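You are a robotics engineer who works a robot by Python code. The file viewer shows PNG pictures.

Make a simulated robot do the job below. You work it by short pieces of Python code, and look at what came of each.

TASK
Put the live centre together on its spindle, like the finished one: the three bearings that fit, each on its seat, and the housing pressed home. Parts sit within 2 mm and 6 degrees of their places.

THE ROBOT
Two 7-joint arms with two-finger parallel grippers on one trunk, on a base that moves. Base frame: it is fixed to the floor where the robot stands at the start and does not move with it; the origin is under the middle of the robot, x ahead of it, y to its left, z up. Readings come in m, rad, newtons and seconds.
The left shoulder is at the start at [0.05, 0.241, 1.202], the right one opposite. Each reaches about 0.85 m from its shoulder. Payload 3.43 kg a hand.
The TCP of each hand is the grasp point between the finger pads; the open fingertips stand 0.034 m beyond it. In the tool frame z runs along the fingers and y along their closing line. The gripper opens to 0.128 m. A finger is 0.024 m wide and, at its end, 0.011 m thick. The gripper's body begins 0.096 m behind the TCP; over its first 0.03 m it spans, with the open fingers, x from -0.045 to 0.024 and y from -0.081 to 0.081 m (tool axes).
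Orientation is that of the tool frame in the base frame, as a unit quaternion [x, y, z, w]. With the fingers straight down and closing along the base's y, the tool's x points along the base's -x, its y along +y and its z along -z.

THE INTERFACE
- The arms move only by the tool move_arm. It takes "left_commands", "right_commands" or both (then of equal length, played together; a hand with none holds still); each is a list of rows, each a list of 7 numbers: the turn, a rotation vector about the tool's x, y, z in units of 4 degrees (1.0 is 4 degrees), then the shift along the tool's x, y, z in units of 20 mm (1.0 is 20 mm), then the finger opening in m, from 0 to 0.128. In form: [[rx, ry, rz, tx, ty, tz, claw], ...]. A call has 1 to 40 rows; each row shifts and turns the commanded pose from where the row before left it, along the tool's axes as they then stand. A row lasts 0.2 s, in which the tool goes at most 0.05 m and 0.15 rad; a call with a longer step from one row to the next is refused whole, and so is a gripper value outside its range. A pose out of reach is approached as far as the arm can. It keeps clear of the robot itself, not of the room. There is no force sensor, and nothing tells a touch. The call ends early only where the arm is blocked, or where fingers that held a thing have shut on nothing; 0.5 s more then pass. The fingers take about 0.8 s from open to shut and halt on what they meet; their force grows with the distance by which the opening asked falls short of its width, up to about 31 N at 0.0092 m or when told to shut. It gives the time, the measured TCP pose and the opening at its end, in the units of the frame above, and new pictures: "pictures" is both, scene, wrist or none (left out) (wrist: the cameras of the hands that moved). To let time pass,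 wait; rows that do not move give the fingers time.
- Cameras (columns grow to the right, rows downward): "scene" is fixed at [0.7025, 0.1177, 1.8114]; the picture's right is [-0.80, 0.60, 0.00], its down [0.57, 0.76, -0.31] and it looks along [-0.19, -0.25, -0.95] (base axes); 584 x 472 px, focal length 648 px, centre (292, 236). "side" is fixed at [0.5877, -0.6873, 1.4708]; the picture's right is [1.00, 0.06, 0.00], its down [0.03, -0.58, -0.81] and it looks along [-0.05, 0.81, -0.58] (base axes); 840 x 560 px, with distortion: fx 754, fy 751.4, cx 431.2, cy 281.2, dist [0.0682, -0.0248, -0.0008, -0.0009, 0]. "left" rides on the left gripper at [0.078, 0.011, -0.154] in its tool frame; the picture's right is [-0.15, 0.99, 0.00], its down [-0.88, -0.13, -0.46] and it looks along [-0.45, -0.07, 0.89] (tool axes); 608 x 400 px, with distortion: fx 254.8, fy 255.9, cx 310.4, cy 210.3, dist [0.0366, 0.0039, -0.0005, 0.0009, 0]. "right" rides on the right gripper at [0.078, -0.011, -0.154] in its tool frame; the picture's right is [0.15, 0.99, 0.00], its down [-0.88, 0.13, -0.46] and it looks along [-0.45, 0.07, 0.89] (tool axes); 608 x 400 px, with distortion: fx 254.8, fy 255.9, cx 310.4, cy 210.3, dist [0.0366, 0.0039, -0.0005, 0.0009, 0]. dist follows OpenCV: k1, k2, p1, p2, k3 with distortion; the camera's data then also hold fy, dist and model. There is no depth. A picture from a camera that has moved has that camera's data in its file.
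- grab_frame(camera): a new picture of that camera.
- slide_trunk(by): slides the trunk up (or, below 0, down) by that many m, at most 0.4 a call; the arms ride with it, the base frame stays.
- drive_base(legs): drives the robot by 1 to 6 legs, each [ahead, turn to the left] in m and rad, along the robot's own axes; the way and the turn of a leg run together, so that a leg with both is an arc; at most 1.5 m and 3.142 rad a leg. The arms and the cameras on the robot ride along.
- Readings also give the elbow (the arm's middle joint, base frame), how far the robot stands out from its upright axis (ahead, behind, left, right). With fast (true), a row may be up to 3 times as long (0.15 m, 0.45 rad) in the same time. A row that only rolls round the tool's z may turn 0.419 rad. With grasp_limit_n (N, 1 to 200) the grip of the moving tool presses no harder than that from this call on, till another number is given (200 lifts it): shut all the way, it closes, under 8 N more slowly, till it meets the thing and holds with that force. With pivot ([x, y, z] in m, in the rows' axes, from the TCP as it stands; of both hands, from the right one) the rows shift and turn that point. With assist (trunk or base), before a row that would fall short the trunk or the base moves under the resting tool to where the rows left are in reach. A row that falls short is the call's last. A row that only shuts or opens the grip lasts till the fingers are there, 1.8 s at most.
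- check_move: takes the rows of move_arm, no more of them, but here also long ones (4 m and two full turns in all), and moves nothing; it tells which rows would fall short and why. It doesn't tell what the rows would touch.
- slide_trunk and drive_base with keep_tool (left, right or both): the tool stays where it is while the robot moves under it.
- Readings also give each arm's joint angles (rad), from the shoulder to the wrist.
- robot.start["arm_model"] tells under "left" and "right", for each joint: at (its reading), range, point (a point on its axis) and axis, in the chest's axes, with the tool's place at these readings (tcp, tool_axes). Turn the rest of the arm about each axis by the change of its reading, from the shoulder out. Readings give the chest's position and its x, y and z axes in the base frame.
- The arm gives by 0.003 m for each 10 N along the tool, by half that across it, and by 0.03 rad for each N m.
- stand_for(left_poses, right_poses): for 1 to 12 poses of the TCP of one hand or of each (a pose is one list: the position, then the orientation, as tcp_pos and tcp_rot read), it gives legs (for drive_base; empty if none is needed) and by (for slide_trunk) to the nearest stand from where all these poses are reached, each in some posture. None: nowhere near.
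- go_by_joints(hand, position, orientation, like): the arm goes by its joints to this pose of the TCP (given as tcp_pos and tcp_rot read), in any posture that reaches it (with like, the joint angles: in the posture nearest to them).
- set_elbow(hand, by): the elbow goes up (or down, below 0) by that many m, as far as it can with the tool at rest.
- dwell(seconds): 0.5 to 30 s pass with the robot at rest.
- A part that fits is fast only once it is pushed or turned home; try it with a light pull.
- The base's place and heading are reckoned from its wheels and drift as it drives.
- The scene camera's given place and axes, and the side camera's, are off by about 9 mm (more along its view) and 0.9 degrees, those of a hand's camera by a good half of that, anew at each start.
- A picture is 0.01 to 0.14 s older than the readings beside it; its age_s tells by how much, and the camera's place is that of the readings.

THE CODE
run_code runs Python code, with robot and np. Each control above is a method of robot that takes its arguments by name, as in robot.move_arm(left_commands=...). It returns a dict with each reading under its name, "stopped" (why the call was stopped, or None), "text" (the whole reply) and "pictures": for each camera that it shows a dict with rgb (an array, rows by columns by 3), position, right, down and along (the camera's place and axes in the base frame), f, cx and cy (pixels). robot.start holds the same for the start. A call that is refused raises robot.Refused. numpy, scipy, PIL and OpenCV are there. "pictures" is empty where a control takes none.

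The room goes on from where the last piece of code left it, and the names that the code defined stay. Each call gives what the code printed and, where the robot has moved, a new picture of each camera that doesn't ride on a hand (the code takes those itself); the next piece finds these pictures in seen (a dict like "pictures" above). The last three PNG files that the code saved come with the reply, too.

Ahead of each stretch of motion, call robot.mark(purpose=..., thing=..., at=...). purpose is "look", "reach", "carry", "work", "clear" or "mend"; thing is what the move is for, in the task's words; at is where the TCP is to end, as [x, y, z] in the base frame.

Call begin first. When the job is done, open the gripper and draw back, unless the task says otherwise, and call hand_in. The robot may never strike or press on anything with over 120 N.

Request:
begin()

```text
The code runs in /workdir/runs/start0.
t: 0.0
left_tcp_pos: [0.4595, 0.1656, 1.2148]
left_tcp_rot: [0.0, 1.0, 0.0, 0.0]
left_opening: 0.1282
left_joint angles: [2.161, 0.55, -1.639, 1.442, -1.093, 1.868, -2.194]
left_elbow: [0.282, 0.3869, 1.354]
right_tcp_pos: [0.3391, -0.1563, 1.1346]
right_tcp_rot: [0.001, 1.0, 0.0, 0.0]
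right_opening: 0.128
right_joint angles: [1.688, 0.689, -1.093, 2.075, -1.197, 1.997, -1.651]
right_elbow: [0.2998, -0.4256, 1.2432]
trunk travel left (down, up): [-0.373, 0.028]
robot x, y, heading: [0.0008, -0.0003, -0.004]
stands out: [0.507, 0.28, 0.45, 0.494]
chest position: [-0.0007, 0.0, 1.2025]
chest axes: [[1.0, 0.0, 0.0], [0.0, 1.0, 0.0], [0.0, 0.0, 1.0]]
at 0 s; pictures: scene, side
```

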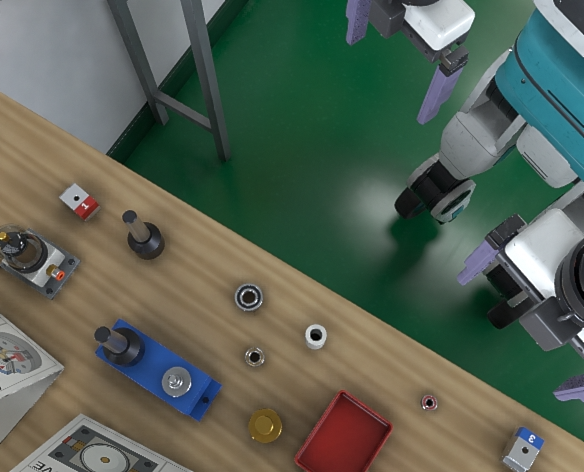

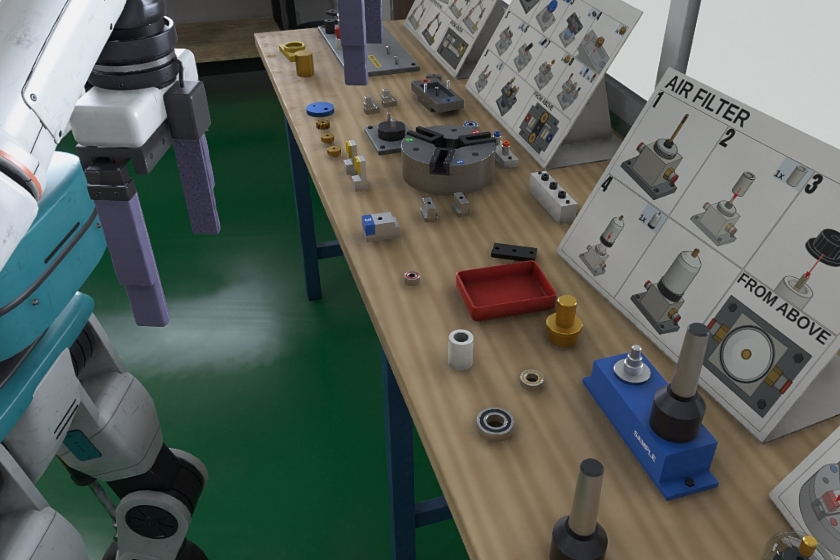

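```python
from PIL import Image
import cv2, os
print(robot.start.keys())
for k,v in robot.start.items():
    if k not in ('pictures','text'): print(k, v)
P=robot.start['pictures']
for k,v in P.items():
    print(k,{a:b for a,b in v.items() if a!='rgb'})
def save(img,name,box=None,s=1,interp=Image.LANCZOS):
    im=Image.fromarray(img)
    if box: im=im.crop(box)
    im=im.resize((int(im.width*s),int(im.height*s)),interp)
    im.save(name)
save(P['scene']['rgb'],'a.png',(0,170,470,472),3)
save(P['side']['rgb'],'b.png',(380,230,760,560),3.5)
```

```text
dict_keys(['stopped', 'text', 't', 'left_tcp_pos', 'left_tcp_rot', 'left_opening', 'left_joint angles', 'left_elbow', 'right_tcp_pos', 'right_tcp_rot', 'right_opening', 'right_joint angles', 'right_elbow', 'trunk travel left (down, up)', 'robot x, y, heading', 'stands out', 'chest position', 'chest axes', 'pictures', 'arm_model'])
stopped None
t 0.0
left_tcp_pos [0.4595, 0.1656, 1.2148]
left_tcp_rot [0.0, 1.0, 0.0, 0.0]
left_opening 0.1282
left_joint angles [2.161, 0.55, -1.639, 1.442, -1.093, 1.868, -2.194]
left_elbow [0.282, 0.3869, 1.354]
right_tcp_pos [0.3391, -0.1563, 1.1346]
right_tcp_rot [0.001, 1.0, 0.0, 0.0]
right_opening 0.128
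right_joint angles [1.688, 0.689, -1.093, 2.075, -1.197, 1.997, -1.651]
right_elbow [0.2998, -0.4256, 1.2432]
trunk travel left (down, up) [-0.373, 0.028]
robot x, y, heading [0.0008, -0.0003, -0.004]
stands out [0.507, 0.28, 0.45, 0.494]
chest position [-0.0007, 0.0, 1.2025]
chest axes [[1.0, 0.0, 0.0], [0.0, 1.0, 0.0], [0.0, 0.0, 1.0]]
arm_model {'left': {'at': [2.16037, 0.54891, -1.63921, 1.44094, -1.0924, 1.8668, -2.19405], 'range': [[-1.15192, 2.96706], [-0.40143, 2.56563], [-2.56563, 2.56563], [0.03491, 2.51327], [-2.86234, 2.86234], [-2.00713, 2.00713], [-3.00197, 3.00197]], 'point': [[0.05, 0.1768, 0.0], [0.05, 0.2412, 0.0], [0.1159, 0.2897, 0.0441], [0.2792, 0.3859, 0.1517], [0.3457, 0.3239, 0.1885], [0.4596, 0.1655, 0.2481], [0.4597, 0.1655, 0.1931]], 'axis': [[0.0, -1.0, 0.0], [-0.556, 0.0, 0.8312], [-0.7091, -0.5218, -0.4743], [0.525, 0.0584, -0.8491], [-0.5586, 0.7764, -0.292], [0.8117, 0.584, -0.0001], [-0.0001, 0.0002, 1.0]], 'slides': [False, False, False, False, False, False, False], 'tcp': [0.4597, 0.1655, 0.0121], 'tool_axes': [[-1.0, -0.0005, -0.0001], [-0.0005, 1.0, -0.0002], [0.0001, -0.0002, -1.0]]}, 'right': {'at': [1.68826, 0.68958, -1.09327, 2.07555, -1.19764, 1.99735, -1.65161], 'range': [[-1.15192, 2.96706], [-0.40143, 2.56563], [-2.56563, 2.56563], [0.03491, 2.51327], [-2.86234, 2.86234], [-2.00713, 2.00713], [-3.00197, 3.00197]], 'point': [[0.05, -0.1767, 0.0], [0.05, -0.2411, 0.0], [0.1213, -0.3003, 0.0084], [0.2977, -0.4247, 0.0385], [0.323, -0.3421, 0.0848], [0.3381, -0.157, 0.1692], [0.3381, -0.157, 0.1142]], 'axis': [[0.0, -1.0, 0.0], [0.1172, 0.0, -0.9931], [0.7662, -0.6363, 0.0904], [-0.3945, -0.3546, 0.8477], [0.0736, 0.9074, 0.4138], [-0.9967, 0.0808, 0.0], [0.0, 0.0, -1.0]], 'slides': [False, False, False, False, False, False, False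], 'tcp': [0.338, -0.157, -0.0668], 'tool_axes': [[-1.0, 0.0002, 0.0], [0.0002, 1.0, 0.0], [0.0, 0.0, -1.0]]}}
scene {'position': array([0.7025, 0.1177, 1.8114]), 'right': array([-0.7962,  0.605 ,  0.    ]), 'down': array([ 0.5748,  0.7565, -0.3119]), 'along': array([-0.1887, -0.2484, -0.9501]), 'f': 648.4, 'cx': 292.0, 'cy': 236.0, 'age_s': 0.098}
right {'position': array([ 0.2619, -0.1697,  1.2887]), 'right': array([-0.1465,  0.9893,  0.0018]), 'down': array([0.8805, 0.1296, 0.4561]), 'along': array([ 0.4509,  0.0685, -0.8899]), 'f': 254.8, 'cx': 310.4, 'cy': 210.3, 'fy': 255.9, 'dist': array([ 0.0366,  0.0039, -0.0005,  0.0009,  0.    ]), 'model': 'radial', 'age_s': 0.028}
left {'position': array([0.3829, 0.1779, 1.3676]), 'right': array([1.453e-01, 9.894e-01, 5.000e-04]), 'down': array([ 0.8805, -0.1295,  0.4558]), 'along': array([ 0.451 , -0.0658, -0.8901]), 'f': 254.8, 'cx': 310.4, 'cy': 210.3, 'fy': 255.9, 'dist': array([ 0.0366,  0.0039, -0.0005,  0.0009,  0.    ]), 'model': 'radial', 'age_s': 0.045}
side {'position': array([ 0.5877, -0.6873,  1.4708]), 'right': array([0.9984, 0.0558, 0.    ]), 'down': array([ 0.0324, -0.5806, -0.8136]), 'along': array([-0.0454,  0.8123, -0.5815]), 'f': 754.0, 'cx': 431.2, 'cy': 281.2, 'fy': 751.4, 'dist': array([ 0.0682, -0.0248, -0.0008, -0.0009,  0.    ]), 'model': 'radial', 'age_s': 0.102}
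at 0 s; pictures: a.png, b.png
```

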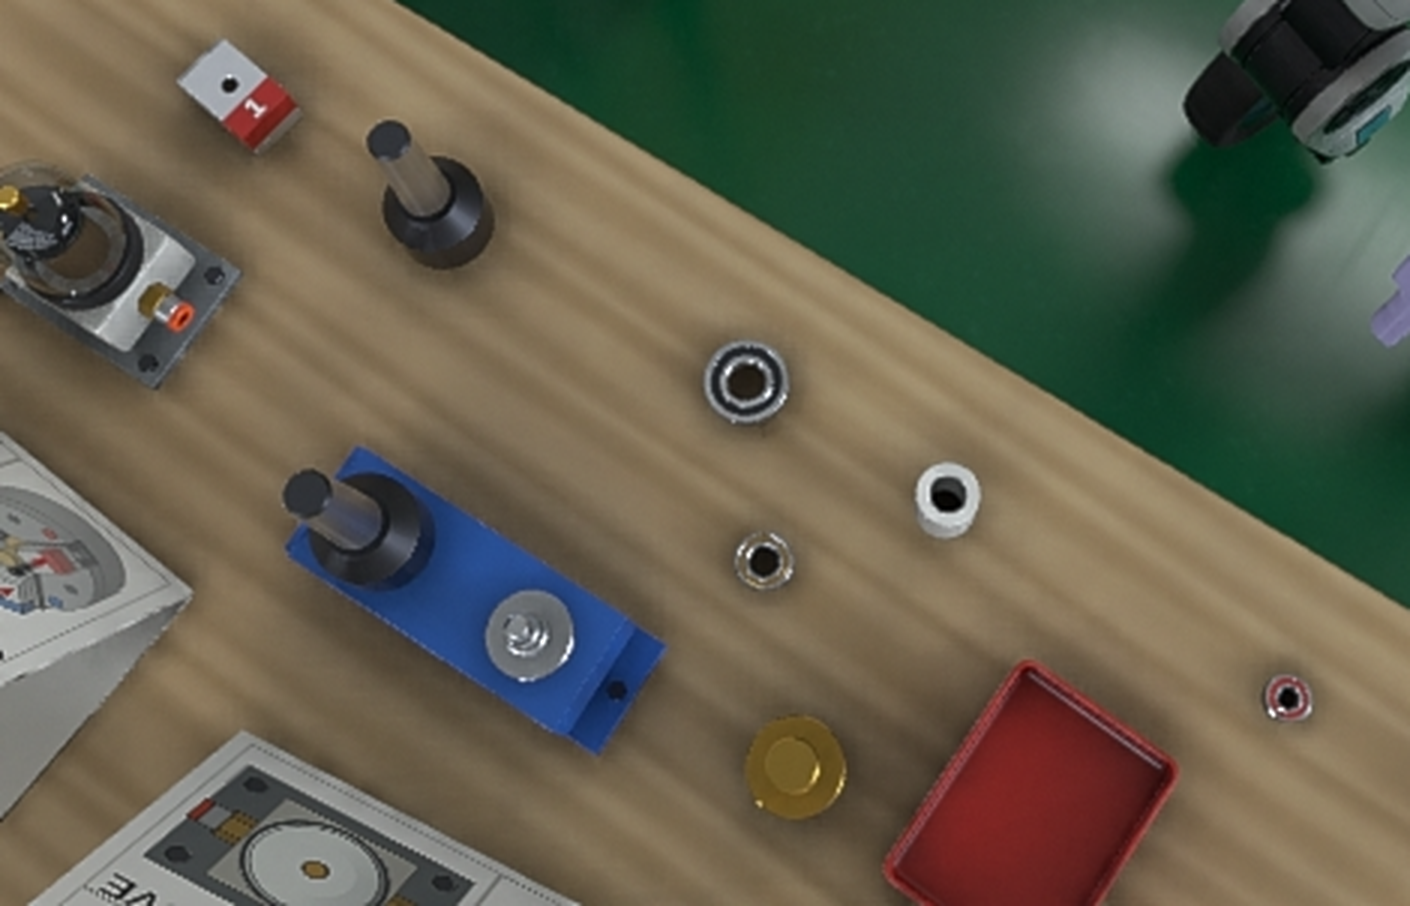

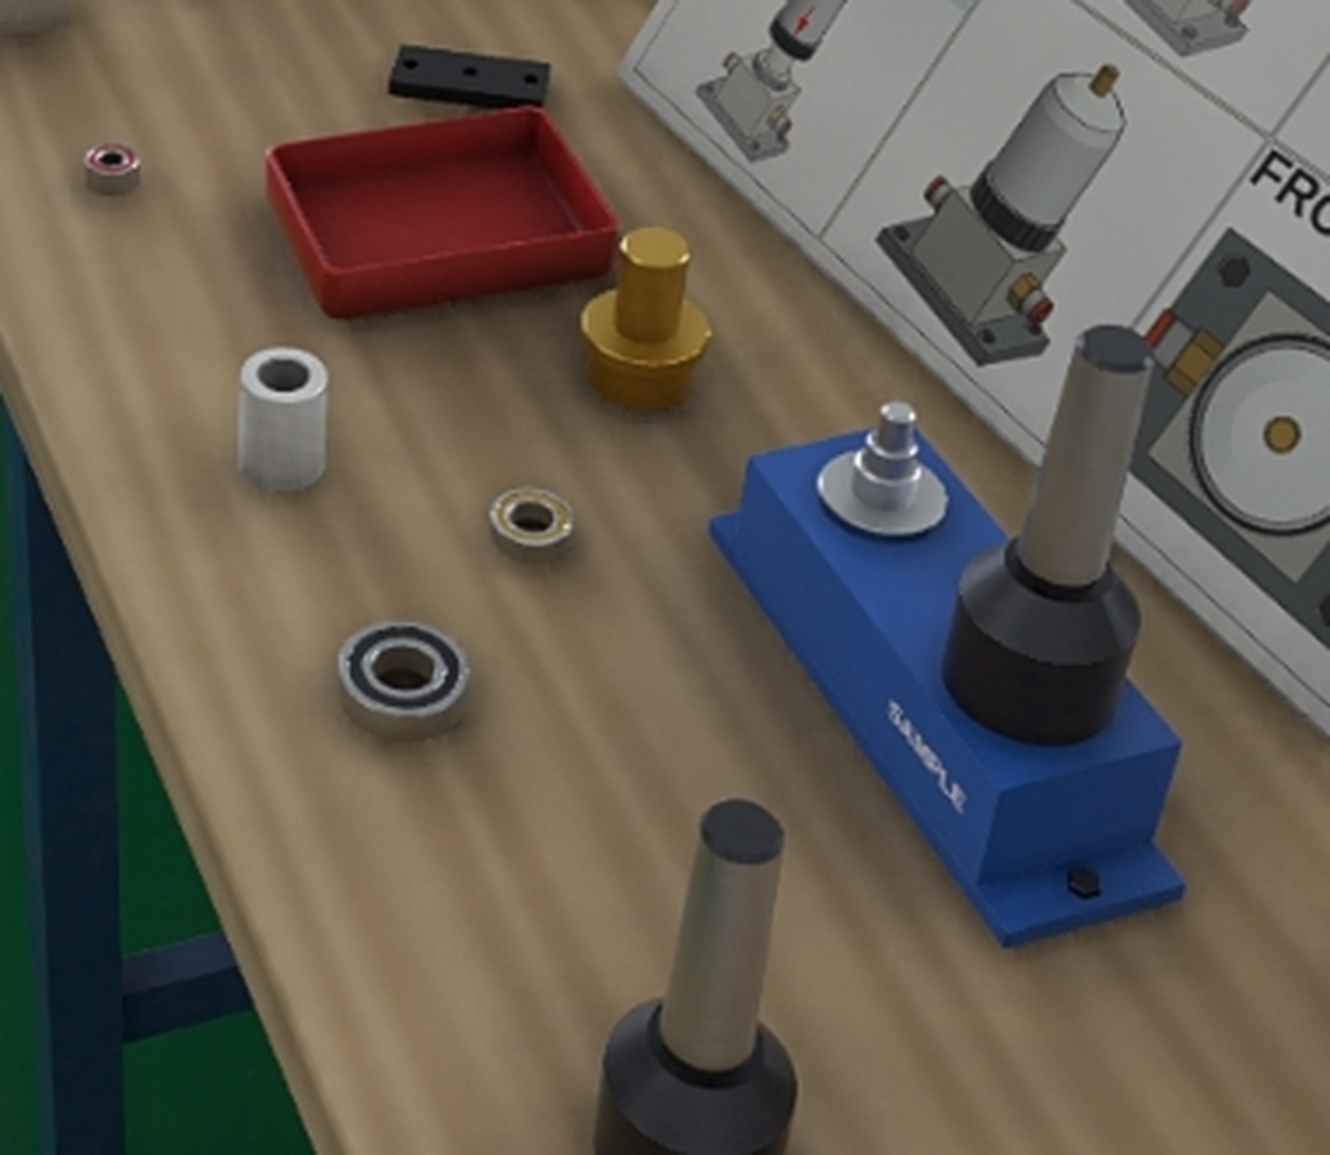

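```python
save(P['left']['rgb'],'a.png',None,2.5)
save(P['right']['rgb'],'b.png',None,2.5)
save(P['side']['rgb'],'c.png',(240,0,660,300),3.5)
```

```text
at 0 s; pictures: a.png, b.png, c.png
```

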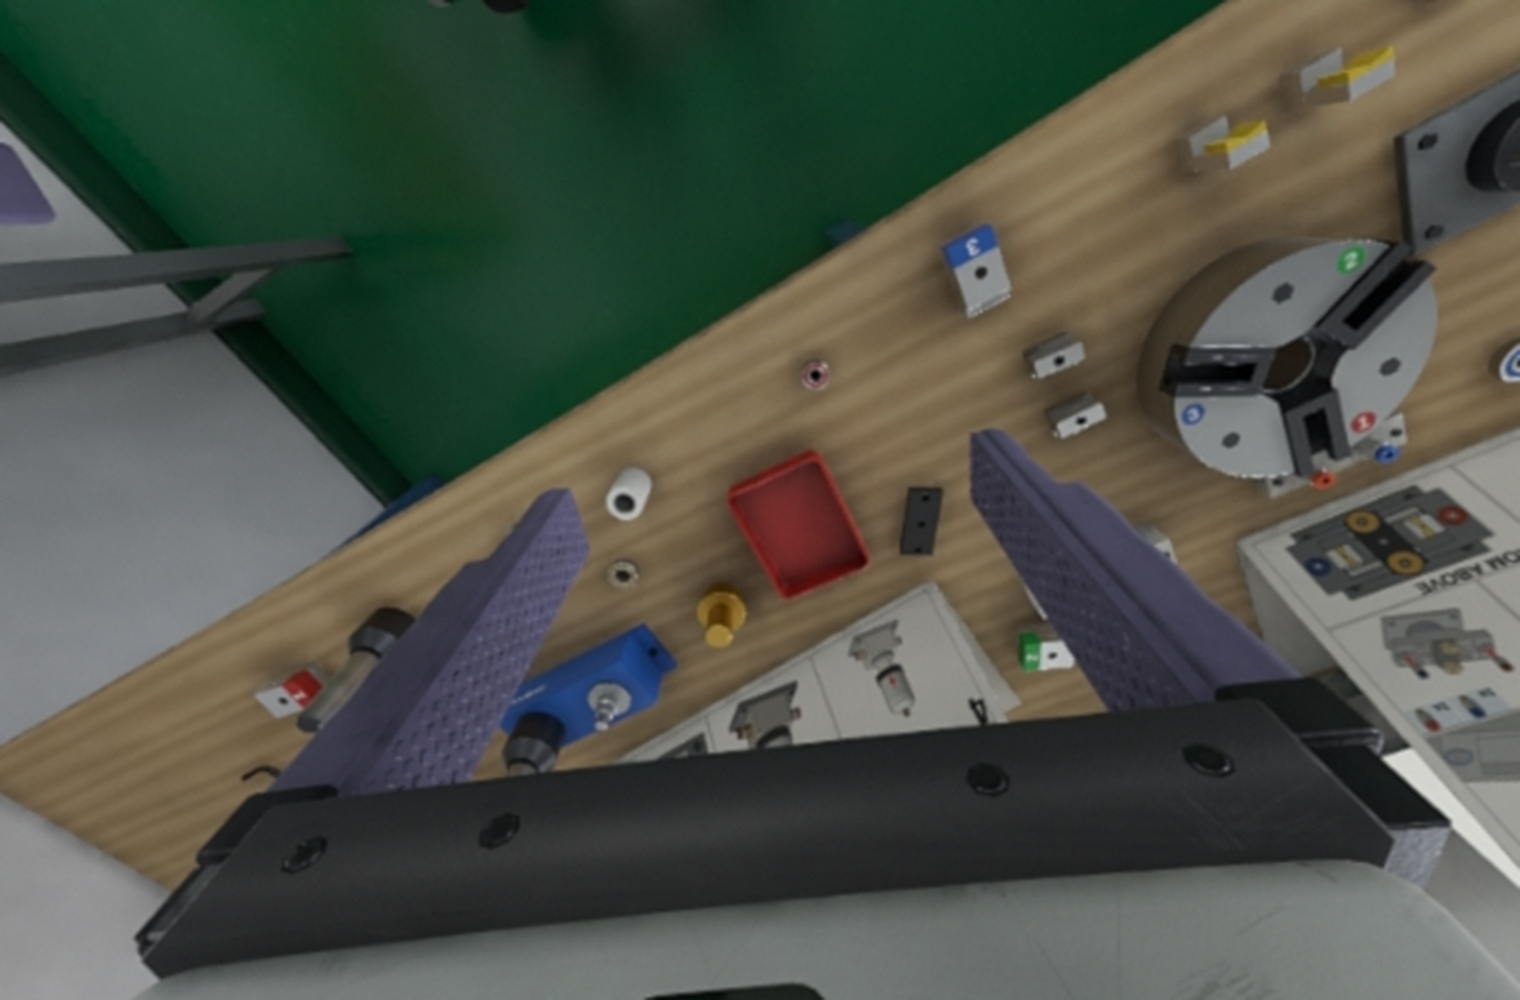

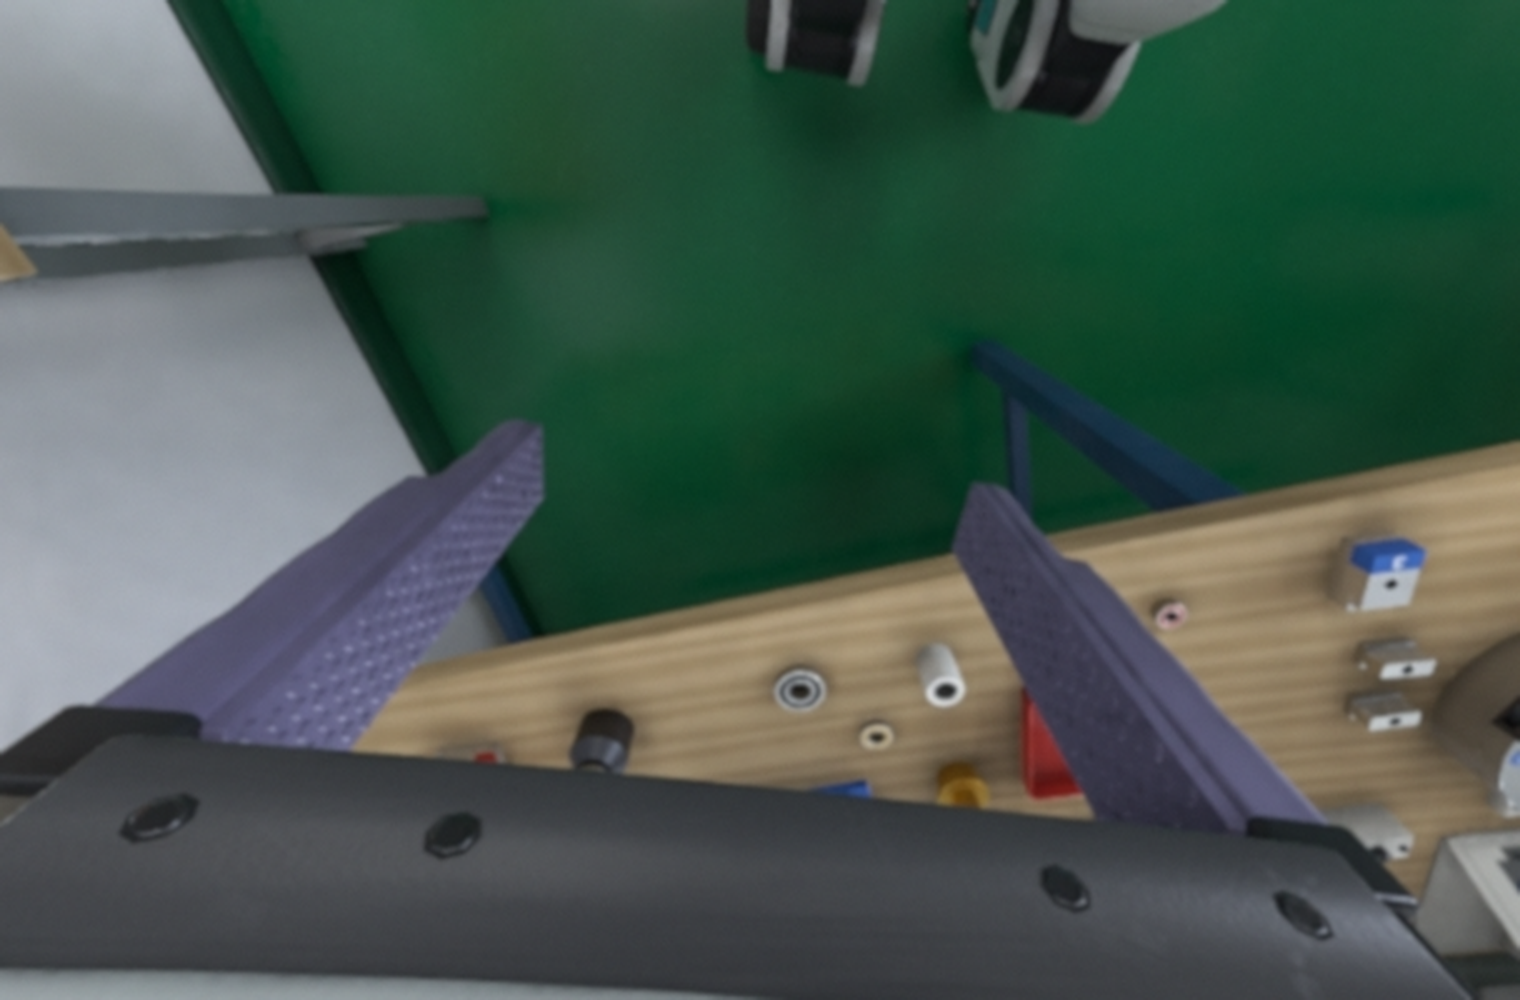

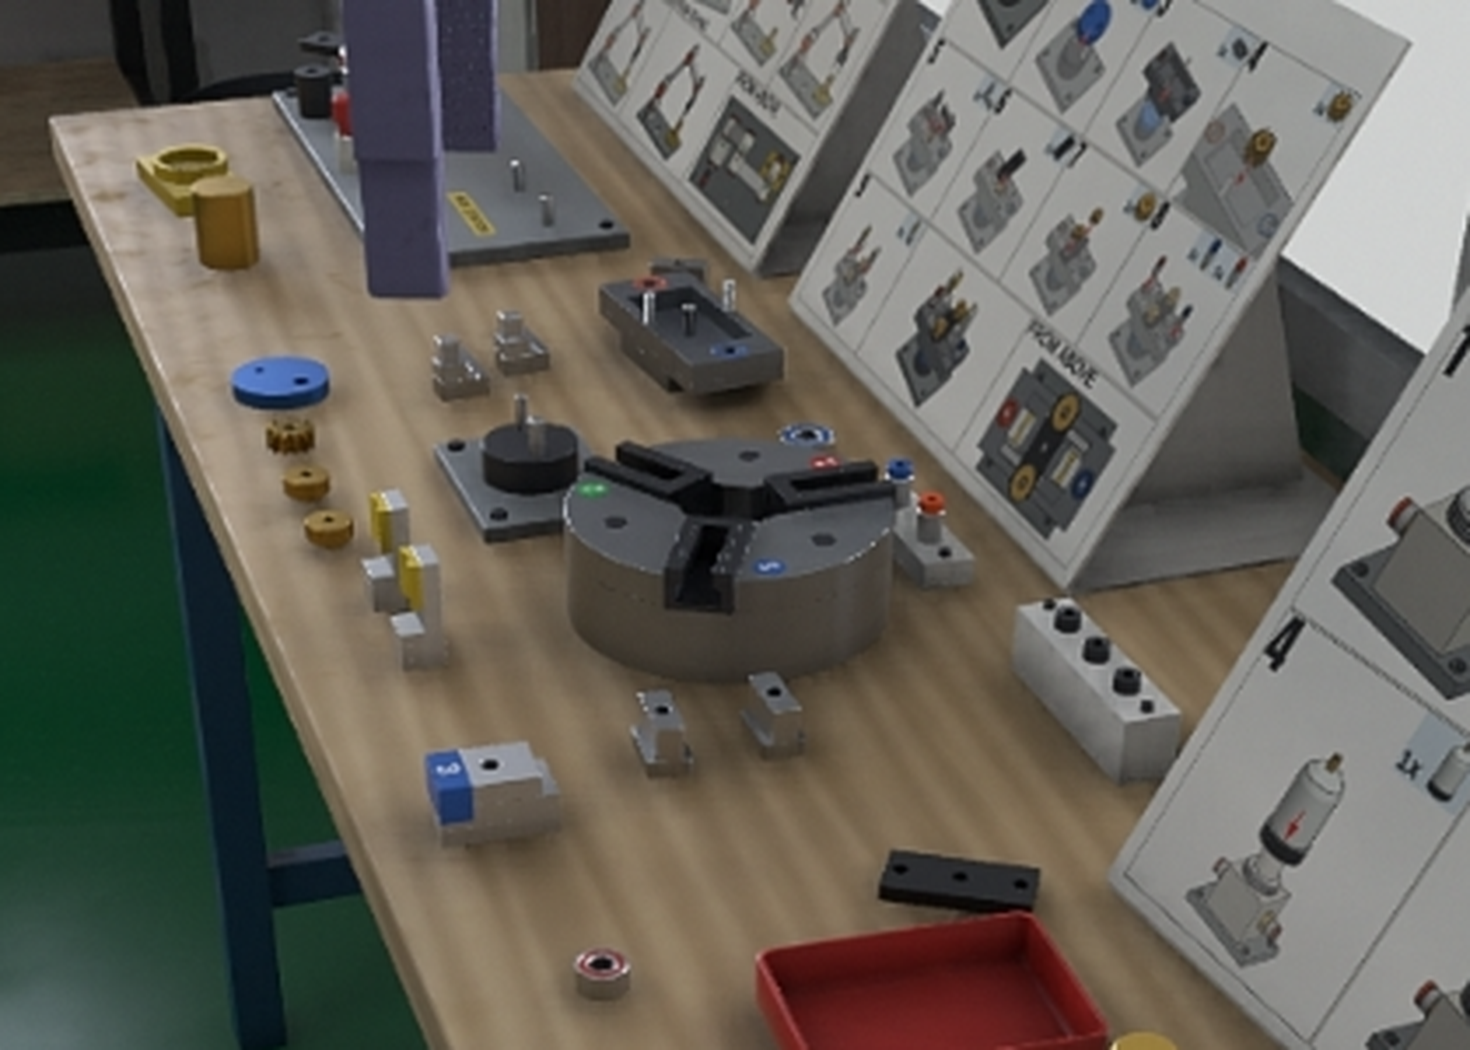

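```python
from scipy.spatial.transform import Rotation as R
from scipy.optimize import least_squares
def camK(c):
    return np.array([[c['f'],0,c['cx']],[0,c.get('fy',c['f']),c['cy']],[0,0,1.]]), np.array(c.get('dist',np.zeros(5)),float)
def camR(c):
    M=np.array([c['right'],c['down'],c['along']],float)
    U,_,Vt=np.linalg.svd(M); return U@Vt
def proj(c,X):
    X=np.atleast_2d(np.array(X,float)); K,d=camK(c)
    Y=(X-c['position'])@camR(c).T
    x=Y[:,0]/Y[:,2]; y=Y[:,1]/Y[:,2]; r2=x*x+y*y
    k=1+d[0]*r2+d[1]*r2**2+d[4]*r2**3
    xd=x*k+2*d[2]*x*y+d[3]*(r2+2*x*x); yd=y*k+d[2]*(r2+2*y*y)+2*d[3]*x*y
    return np.c_[K[0,0]*xd+K[0,2],K[1,1]*yd+K[1,2]]
def ray(c,uv):
    K,d=camK(c)
    p=cv2.undistortPointsIter(np.array([[uv]],float),K,d,None,None,(3,50,1e-9))[0,0]
    v=camR(c).T@np.array([p[0],p[1],1.]); return v/np.linalg.norm(v)
def onz(c,uv,z):
    v=ray(c,uv); o=np.array(c['position']); return o+v*(z-o[2])/v[2]
def tri(obs):
    A=np.zeros((3,3)); b=np.zeros(3)
    for c,uv in obs:
        v=ray(c,uv); M=np.eye(3)-np.outer(v,v); A+=M; b+=M@c['position']
    X=np.linalg.solve(A,b)
    return X,[np.round(proj(c,X)[0]-uv,1) for c,uv in obs]
from PIL import ImageDraw
def crops(items,name,half=20,s=10,cols=4):
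    n=len(items); rows=(n+cols-1)//cols; W=2*half*s
    out=Image.new('RGB',(W*min(cols,n),W*rows))
    for i,(img,(u,v)) in enumerate(items):
        u=int(round(u)); v=int(round(v))
        im=Image.fromarray(img).crop((u-half,v-half,u+half,v+half)).resize((W,W),Image.BICUBIC)
        ImageDraw.Draw(im).text((3,3),f"{u-half},{v-half}",fill=(255,255,0))
        out.paste(im,((i%cols)*W,(i//cols)*W))
    out.save(name)
np.set_printoptions(precision=4,suppress=True,linewidth=160)
S,D,L,Rr=P['scene'],P['side'],P['left'],P['right']
pts={'big':[(S,(248.8,296.7)),(D,(495,420.5)),(Rr,(320,276))],
'thrust':[(S,(254.5,356.5)),(D,(531.8,377)),(L,(249,229.5)),(Rr,(350.5,294.5))],
'red':[(S,(429.3,402.3)),(D,(411.8,275)),(L,(326,149.7)),(Rr,(468.7,246.3))],
'white':[(S,(315.8,334.7)),(D,(460.8,336.8)),(L,(249.5,200.8)),(Rr,(377.8,276))],
'spindle':[(S,(172.7,379.5)),(D,(636.5,347.5)),(L,(240.5,288.5))],
'hous':[(S,(129.3,216.5)),(D,(591.7,467.3))],
'sample':[(S,(102,334)),(D,(698.3,329.3))],
'j3':[(S,(523.5,450)),(D,(379.7,218.3)),(L,(392,109)),(Rr,(556,233.3))]}
for k,o in pts.items(): print(k,*tri(o))
crops([(D['rgb'],(495,424)),(D['rgb'],(532,379)),(D['rgb'],(412,278)),(D['rgb'],(470,125)),(D['rgb'],(633,364)),(S['rgb'],(249,297)),(S['rgb'],(255,357)),(S['rgb'],(429,402)),(S['rgb'],(176,382))],'a.png',22,11,3)
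```

```text
big [ 0.6255 -0.0947  0.8642] [array([-1.8,  0. ]), array([ 0.5, -3. ]), array([-0.2, -1.8])]
thrust [ 0.6715 -0.0151  0.8572] [array([-0.6,  2.5]), array([ 1.2, -2.4]), array([-2.4,  0.8]), array([ 0.7, -2.6])]
red [0.511 0.188 0.858] [array([-0.5,  2.4]), array([-0.1, -2.3]), array([-1.4, -0.1]), array([-0.7, -1.5])]
white [0.5853 0.0167 0.8891] [array([-1.2,  2.3]), array([ 0.9, -2.4]), array([-2.1,  0.3]), array([ 0.5, -2.4])]
spindle [ 0.777  -0.0445  0.9303] [array([1. , 2.9]), array([ 0.4, -0. ]), array([-1.9, -0.1])]
hous [ 0.6972 -0.2573  0.9773] [array([-0.2,  0.1]), array([-0.3, -0. ])]
sample [ 0.8053 -0.1276  1.0249] [array([ 0.7, -0.3]), array([1., 0.])]
j3 [0.4519 0.3132 0.875 ] [array([0.5, 2. ]), array([-0.2, -2. ]), array([-1.3, -0.5]), array([-2. , -0.7])]
at 0 s; pictures: a.png
```

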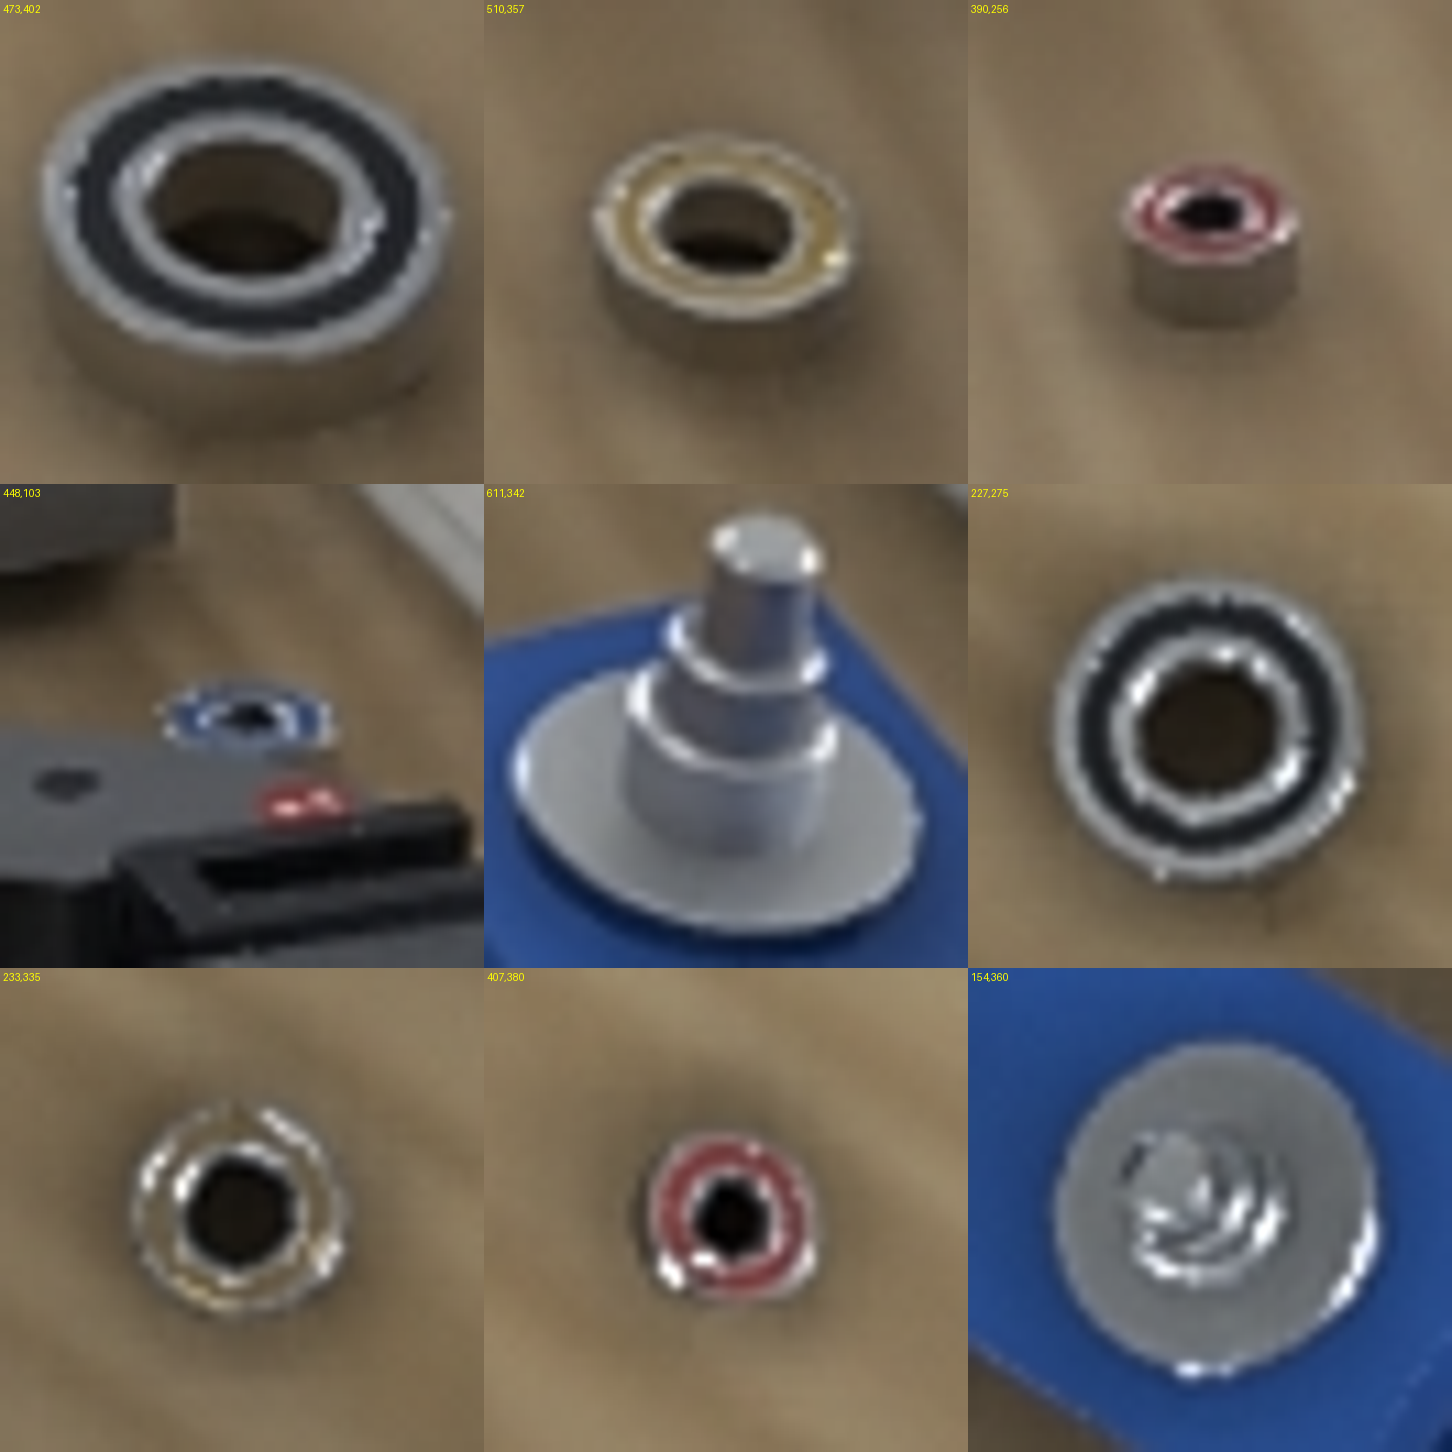

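```python
e1=onz(S,(0,93),0.85); e2=onz(S,(584,443),0.85); print('edge',e1,e2,np.degrees(np.arctan2(*(e2-e1)[[1,0]])))
print('leg foot', onz(Rr,(394,140),0), onz(D,(313,298),0), onz(L,(335,93),0))
print('leg2', onz(Rr,(196,232),0.0), onz(Rr,(196,232),0.2),onz(L,(172,193),0), onz(D,(403,559),0.0),onz(D,(403,559),0.2),onz(D,(403,559),0.4))
print('grey leg',onz(S,(224,159),0),onz(S,(162,123),0))
print('wheel',onz(S,(405,210),0.05),onz(S,(455,215),0.08),onz(S,(497,320),0.05))
print('wall',onz(S,(112,160),0),onz(S,(240,10),0))
print('blue',tri([(D,(470.3,124)),(L,(609,145))]))
print('board',[tri([(S,a),(D,b)]) for a,b in [((81,414),(766,441)),((64,368),(769,494))]])
print('board top', onz(D,(668,68),1.1),onz(D,(668,68),1.15),onz(D,(557,252),0.855))
save(S['rgb'],'a.png',None,2.5); save(D['rgb'],'b.png',None,1.8)
def qyaw(a): return (R.from_euler('z',a)*R.from_quat([0,1,0,0])).as_quat()
for yaw in (0,0.3):
    q=list(qyaw(yaw))
    poses=[[0.6255,-0.0947,0.886]+q,[0.6715,-0.015,0.886]+q,[0.511,0.188,0.886]+q,[0.777,-0.0445,0.935]+q,[0.777,-0.0445,1.02]+q]
    hp=[[0.697,-0.257,0.92]+q,[0.777,-0.0445,0.96]+q,[0.777,-0.0445,1.12]+q]
    print(robot.stand_for(left_poses=poses,right_poses=hp)['text'])
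    print(robot.stand_for(left_poses=poses+hp)['text'])
```

```text
edge [ 0.7495 -0.6325  0.85  ] [0.3693 0.361  0.85  ] 110.9420846917848
leg foot [0.4694 0.2817 0.    ] [0.095  1.2518 0.    ] [0.4637 0.287  0.    ]
leg2 [ 1.1548 -0.717   0.    ] [ 1.0162 -0.632   0.2   ] [ 0.8494 -0.6975  0.    ] [0.47   0.3111 0.    ] [0.486  0.1754 0.2   ] [0.502  0.0396 0.4   ]
grey leg [ 0.3584 -0.6791  0.    ] [ 0.4411 -0.8965  0.    ]
wheel [ 0.044  -0.2078  0.05  ] [-0.048  -0.1048  0.08  ] [0.0517 0.1904 0.05  ]
wall [ 0.633  -0.8836  0.    ] [ 0.0024 -1.0891  0.    ]
blue (array([0.5883, 0.7267, 0.8499]), [array([ 0.7, -0.6]), array([-0.6, -0.8])])
board [(array([ 0.9139, -0.1019,  0.8547]), [array([-0.4,  0.1]), array([-0.6, -0. ])]), (array([ 0.8979, -0.1721,  0.8535]), [array([ 1. , -0.3]), array([1.6, 0.1])])]
board top [0.8562 0.3543 1.1   ] [0.82   0.2139 1.15  ] [0.7217 0.2579 0.855 ]
legs: [[0.0, -0.464], [0.3354, 0.0], [0.0, 0.726]]
by: 0.0
legs: [[0.0, -0.644], [0.375, 0.0], [0.0, 0.644]]
by: 0.0
legs: [[0.0, -0.464], [0.3354, 0.0], [0.0, 0.726]]
by: 0.0
legs: [[0.0, -0.644], [0.375, 0.0], [0.0, 0.644]]
by: 0.0
at 0 s; pictures: scene, side, a.png, b.png
```

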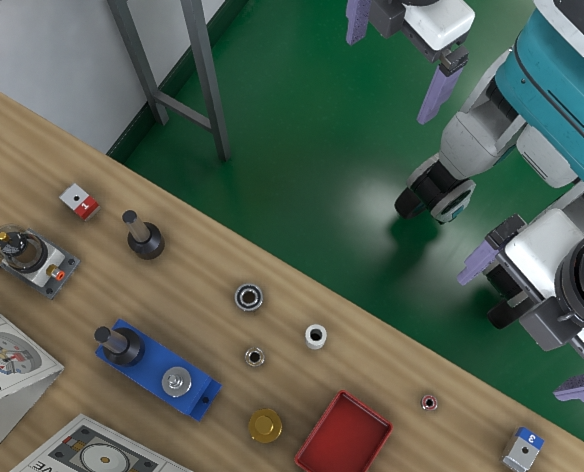

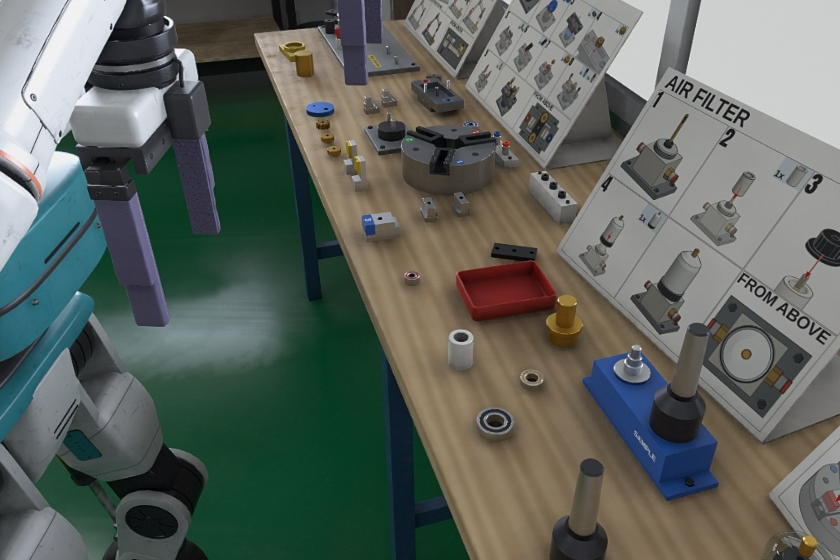

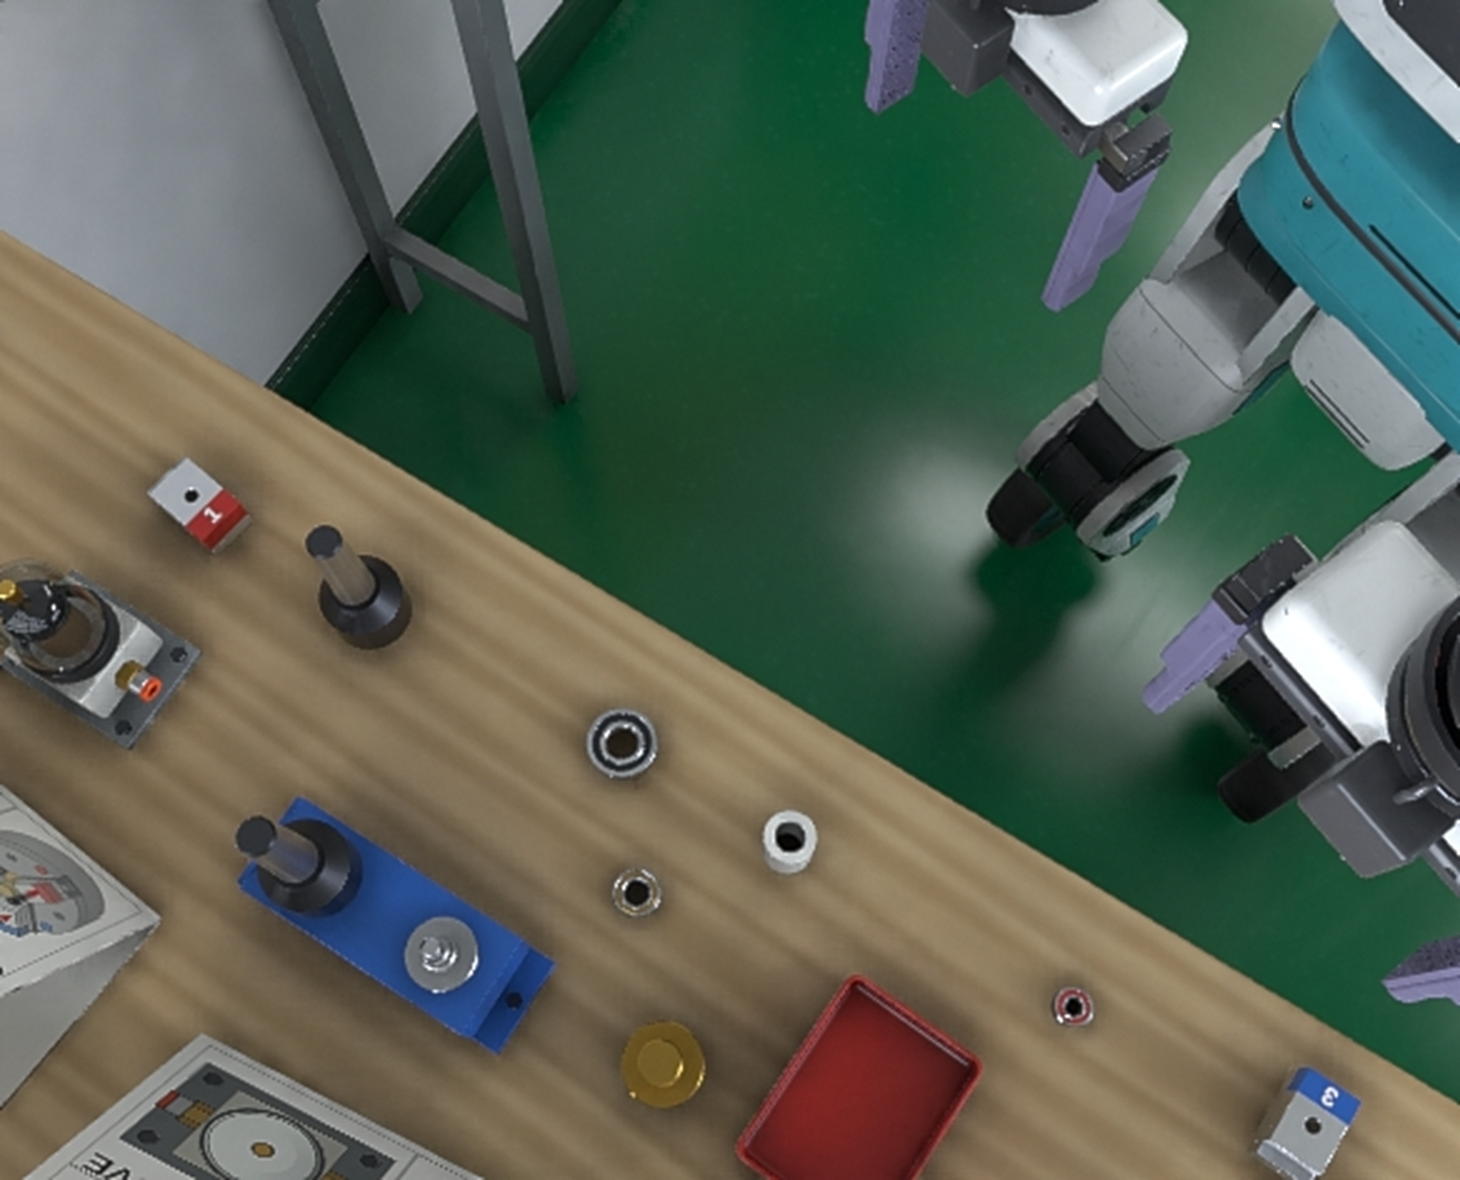

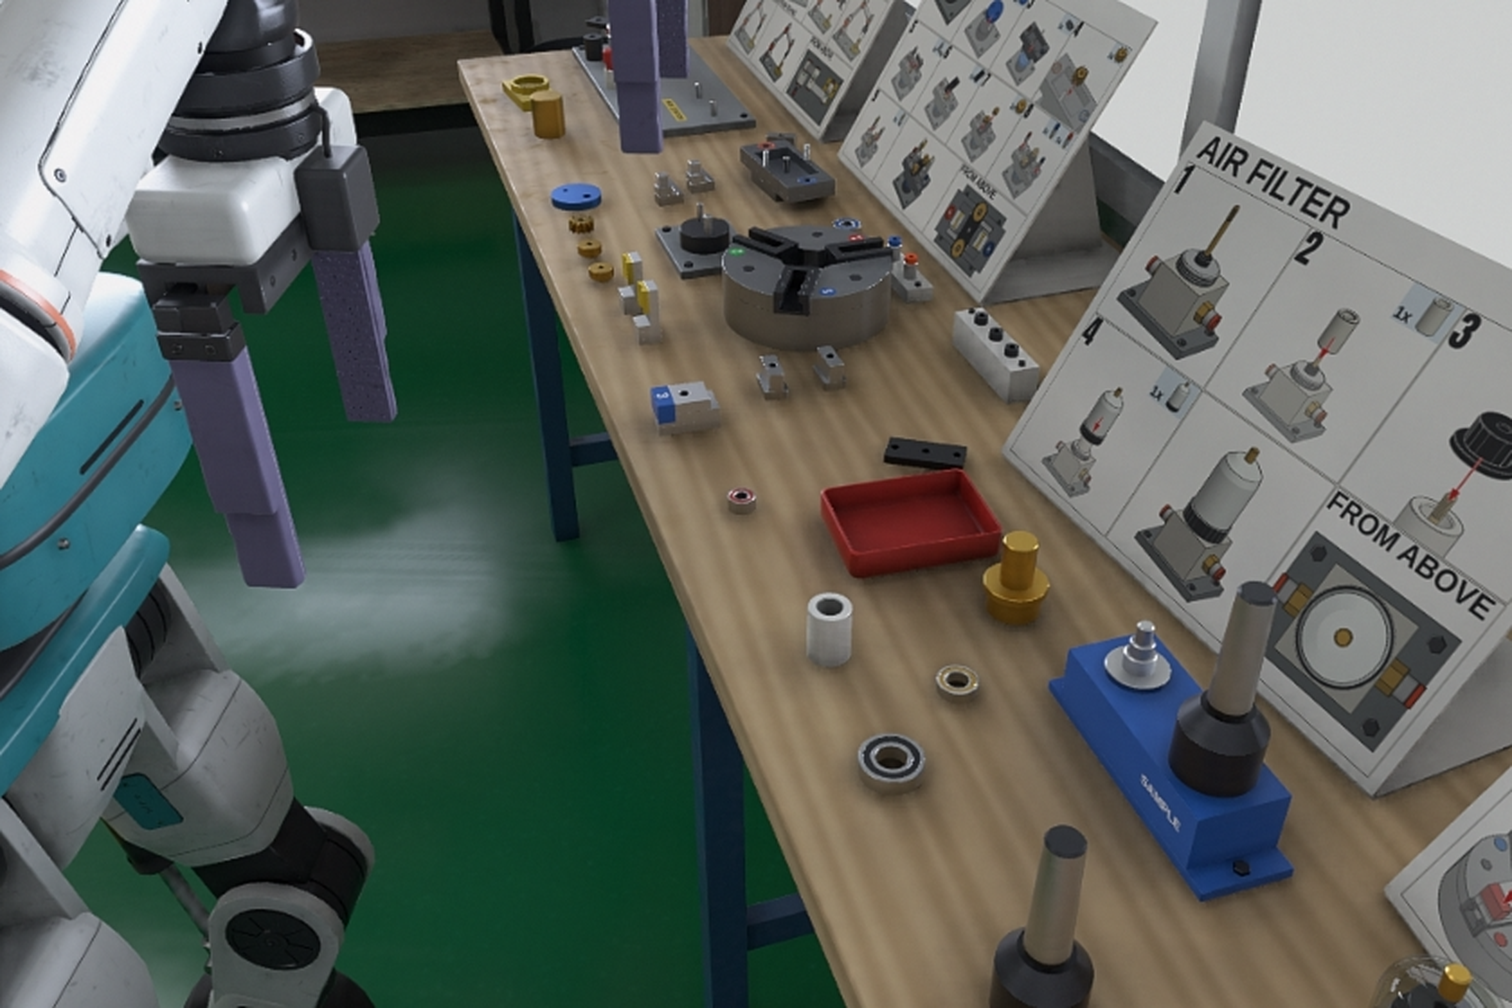

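```python
def Ryaw(deg): return R.from_euler('z',np.radians(deg))*R.from_quat([0,1,0,0])
def row(p0,R0,p1,R1,claw):
    return list(np.degrees((R0.inv()*R1).as_rotvec())/4)+list(R0.inv().apply(np.array(p1)-np.array(p0))/0.02)+[claw]
def chk(hand,st,way,base=(0,0,0)):
    p=np.array(st[hand+'_tcp_pos']); Q=R.from_quat(st[hand+'_tcp_rot']); rows=[]
    B=R.from_euler('z',-base[2])
    for x,y in way:
        p1=B.apply(np.array(x)-[base[0],base[1],0]); Q1=B*Ryaw(y)
        rows.append([float(a) for a in row(p,Q,p1,Q1,0.06)]); p,Q=p1,Q1
    return robot.check_move(**{hand+'_commands':rows})
sp=[0.777,-0.0445]
for base in [(0.24,0,0),(0.22,0,0)]:
  for yr,yl in [(-80,70),(-25,0)]:
    wr=[([0.6255,-0.0947,0.96],yr),([0.6255,-0.0947,0.886],yr),([0.6255,-0.0947,0.98],yr),(sp+[1.02],yr),(sp+[0.93],yr),(sp+[1.05],yr),([0.697,-0.257,1.05],yr),([0.697,-0.257,0.93],yr),([0.697,-0.2,1.05],yr),(sp+[1.08],yr),(sp+[0.97],yr)]
    wl=[([0.6715,-0.015,0.97],yl),([0.6715,-0.015,0.886],yl),(sp+[1.02],yl),(sp+[0.94],yl),(sp+[1.0],yl),([0.511,0.188,0.97],yl),([0.511,0.188,0.886],yl),([0.511,0.188,0.97],yl),(sp+[1.0],yl)]
    print(base,yr,yl); print(chk('right',robot.start,wr,base)['text']); print(chk('left',robot.start,wl,base)['text'])
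print('trunk',tri([(S,(523,81)),(D,(36,302))]),tri([(S,(510.5,50.5)),(D,(98,225))]))
for z in (0.85,0.9,0.95,1.0): print(z,onz(S,(496,77),z),onz(S,(540,132),z),onz(S,(584,182),z),onz(D,(105,235),z),onz(D,(93,300),z))
```

```text
(0.24, 0, 0) -80 70
every row is in reach
every row is in reach
(0.24, 0, 0) -25 0
every row is in reach
every row is in reach
(0.22, 0, 0) -80 70
every row is in reach
every row is in reach
(0.22, 0, 0) -25 0
every row is in reach
every row is in reach
trunk (array([ 0.1409, -0.0799,  0.9957]), [array([-2.6,  3.1]), array([-5.4, -2.2])]) (array([ 0.2216, -0.0897,  1.1077]), [array([-12.6,  14.5]), array([-23.5, -11.7])])
0.85 [ 0.064  -0.1503  0.85  ] [ 0.0772 -0.03    0.85  ] [0.0834 0.0772 0.85  ] [0.0351 0.2734 0.85  ] [0.0858 0.1104 0.85  ]
0.9 [ 0.0972 -0.1364  0.9   ] [ 0.1097 -0.0224  0.9   ] [0.1156 0.0793 0.9   ] [0.0796 0.1961 0.9   ] [0.1262 0.0462 0.9   ]
0.95 [ 0.1304 -0.1224  0.95  ] [ 0.1422 -0.0147  0.95  ] [0.1478 0.0814 0.95  ] [0.1241 0.1187 0.95  ] [ 0.1667 -0.0181  0.95  ]
1.0 [ 0.1637 -0.1085  1.    ] [ 0.1747 -0.007   1.    ] [0.18   0.0835 1.    ] [0.1686 0.0413 1.    ] [ 0.2071 -0.0823  1.    ]
at 0 s; pictures: scene, side
```

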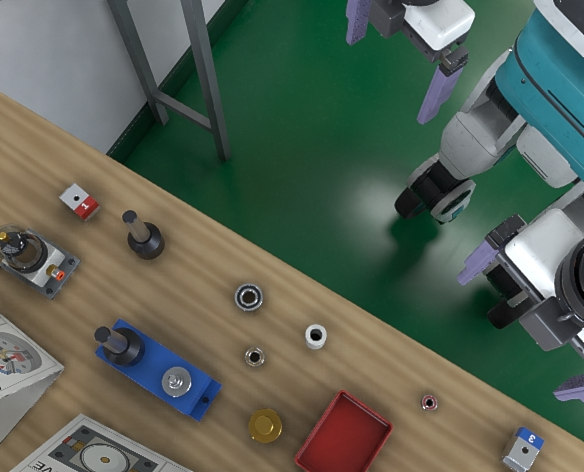

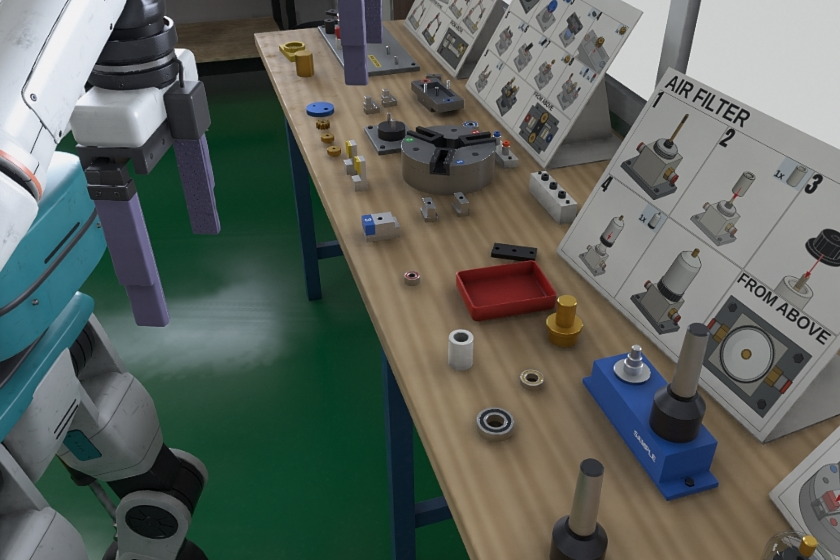

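```python
SH={}
def grab(cam,n=3):
    fr=[robot.grab_frame(camera=cam) for i in range(n)]
    c=dict(fr[-1]['pictures'][cam]); c['flt']=np.mean([f['pictures'][cam]['rgb'].astype(np.float32) for f in fr],0)
    c['rgb']=np.clip(c['flt']+0.5,0,255).astype(np.uint8); c['name']=cam
    c['st']={k:v for k,v in fr[-1].items() if k not in('pictures',)}
    return c
def shot(tag,cams,n=3):
    for cam in cams: SH[tag,cam]=grab(cam,n)
shot('s0',['scene','side','left','right'],4)
print(SH['s0','right']['st'])
robot.mark(purpose='reach',thing='large bearing',at=[0.6255,-0.0947,0.886])
st=robot.drive_base(legs=[[0.24,0.0]])
print(st['text'])
shot('s1',['left','right'])
save(SH['s1','left']['rgb'],'a.png',None,2.5); save(SH['s1','right']['rgb'],'b.png',None,2.5)
```

```text
{'stopped': None, 'text': 'taken', 'taken': ''}
t: 1.6
left_tcp_pos: [0.7019, 0.1652, 1.2137]
left_tcp_rot: [0.001, 1.0, 0.0, -0.001]
left_opening: 0.1282
left_joint angles: [2.159, 0.548, -1.639, 1.438, -1.091, 1.868, -2.196]
left_elbow: [0.5162, 0.3894, 1.3523]
right_tcp_pos: [0.5784, -0.1563, 1.1348]
right_tcp_rot: [0.0, 1.0, 0.0, -0.002]
right_opening: 0.128
right_joint angles: [1.688, 0.689, -1.094, 2.073, -1.197, 1.998, -1.653]
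right_elbow: [0.5329, -0.4246, 1.2394]
trunk travel left (down, up): [-0.373, 0.028]
robot x, y, heading: [0.2399, 0.0019, -0.004]
stands out: [0.51, 0.28, 0.45, 0.494]
chest position: [0.2407, 0.0007, 1.2027]
chest axes: [[1.0, -0.0015, -0.0021], [0.0015, 1.0, 0.0], [0.0021, 0.0, 1.0]]
at 2 s; pictures: scene, side, a.png, b.png
```

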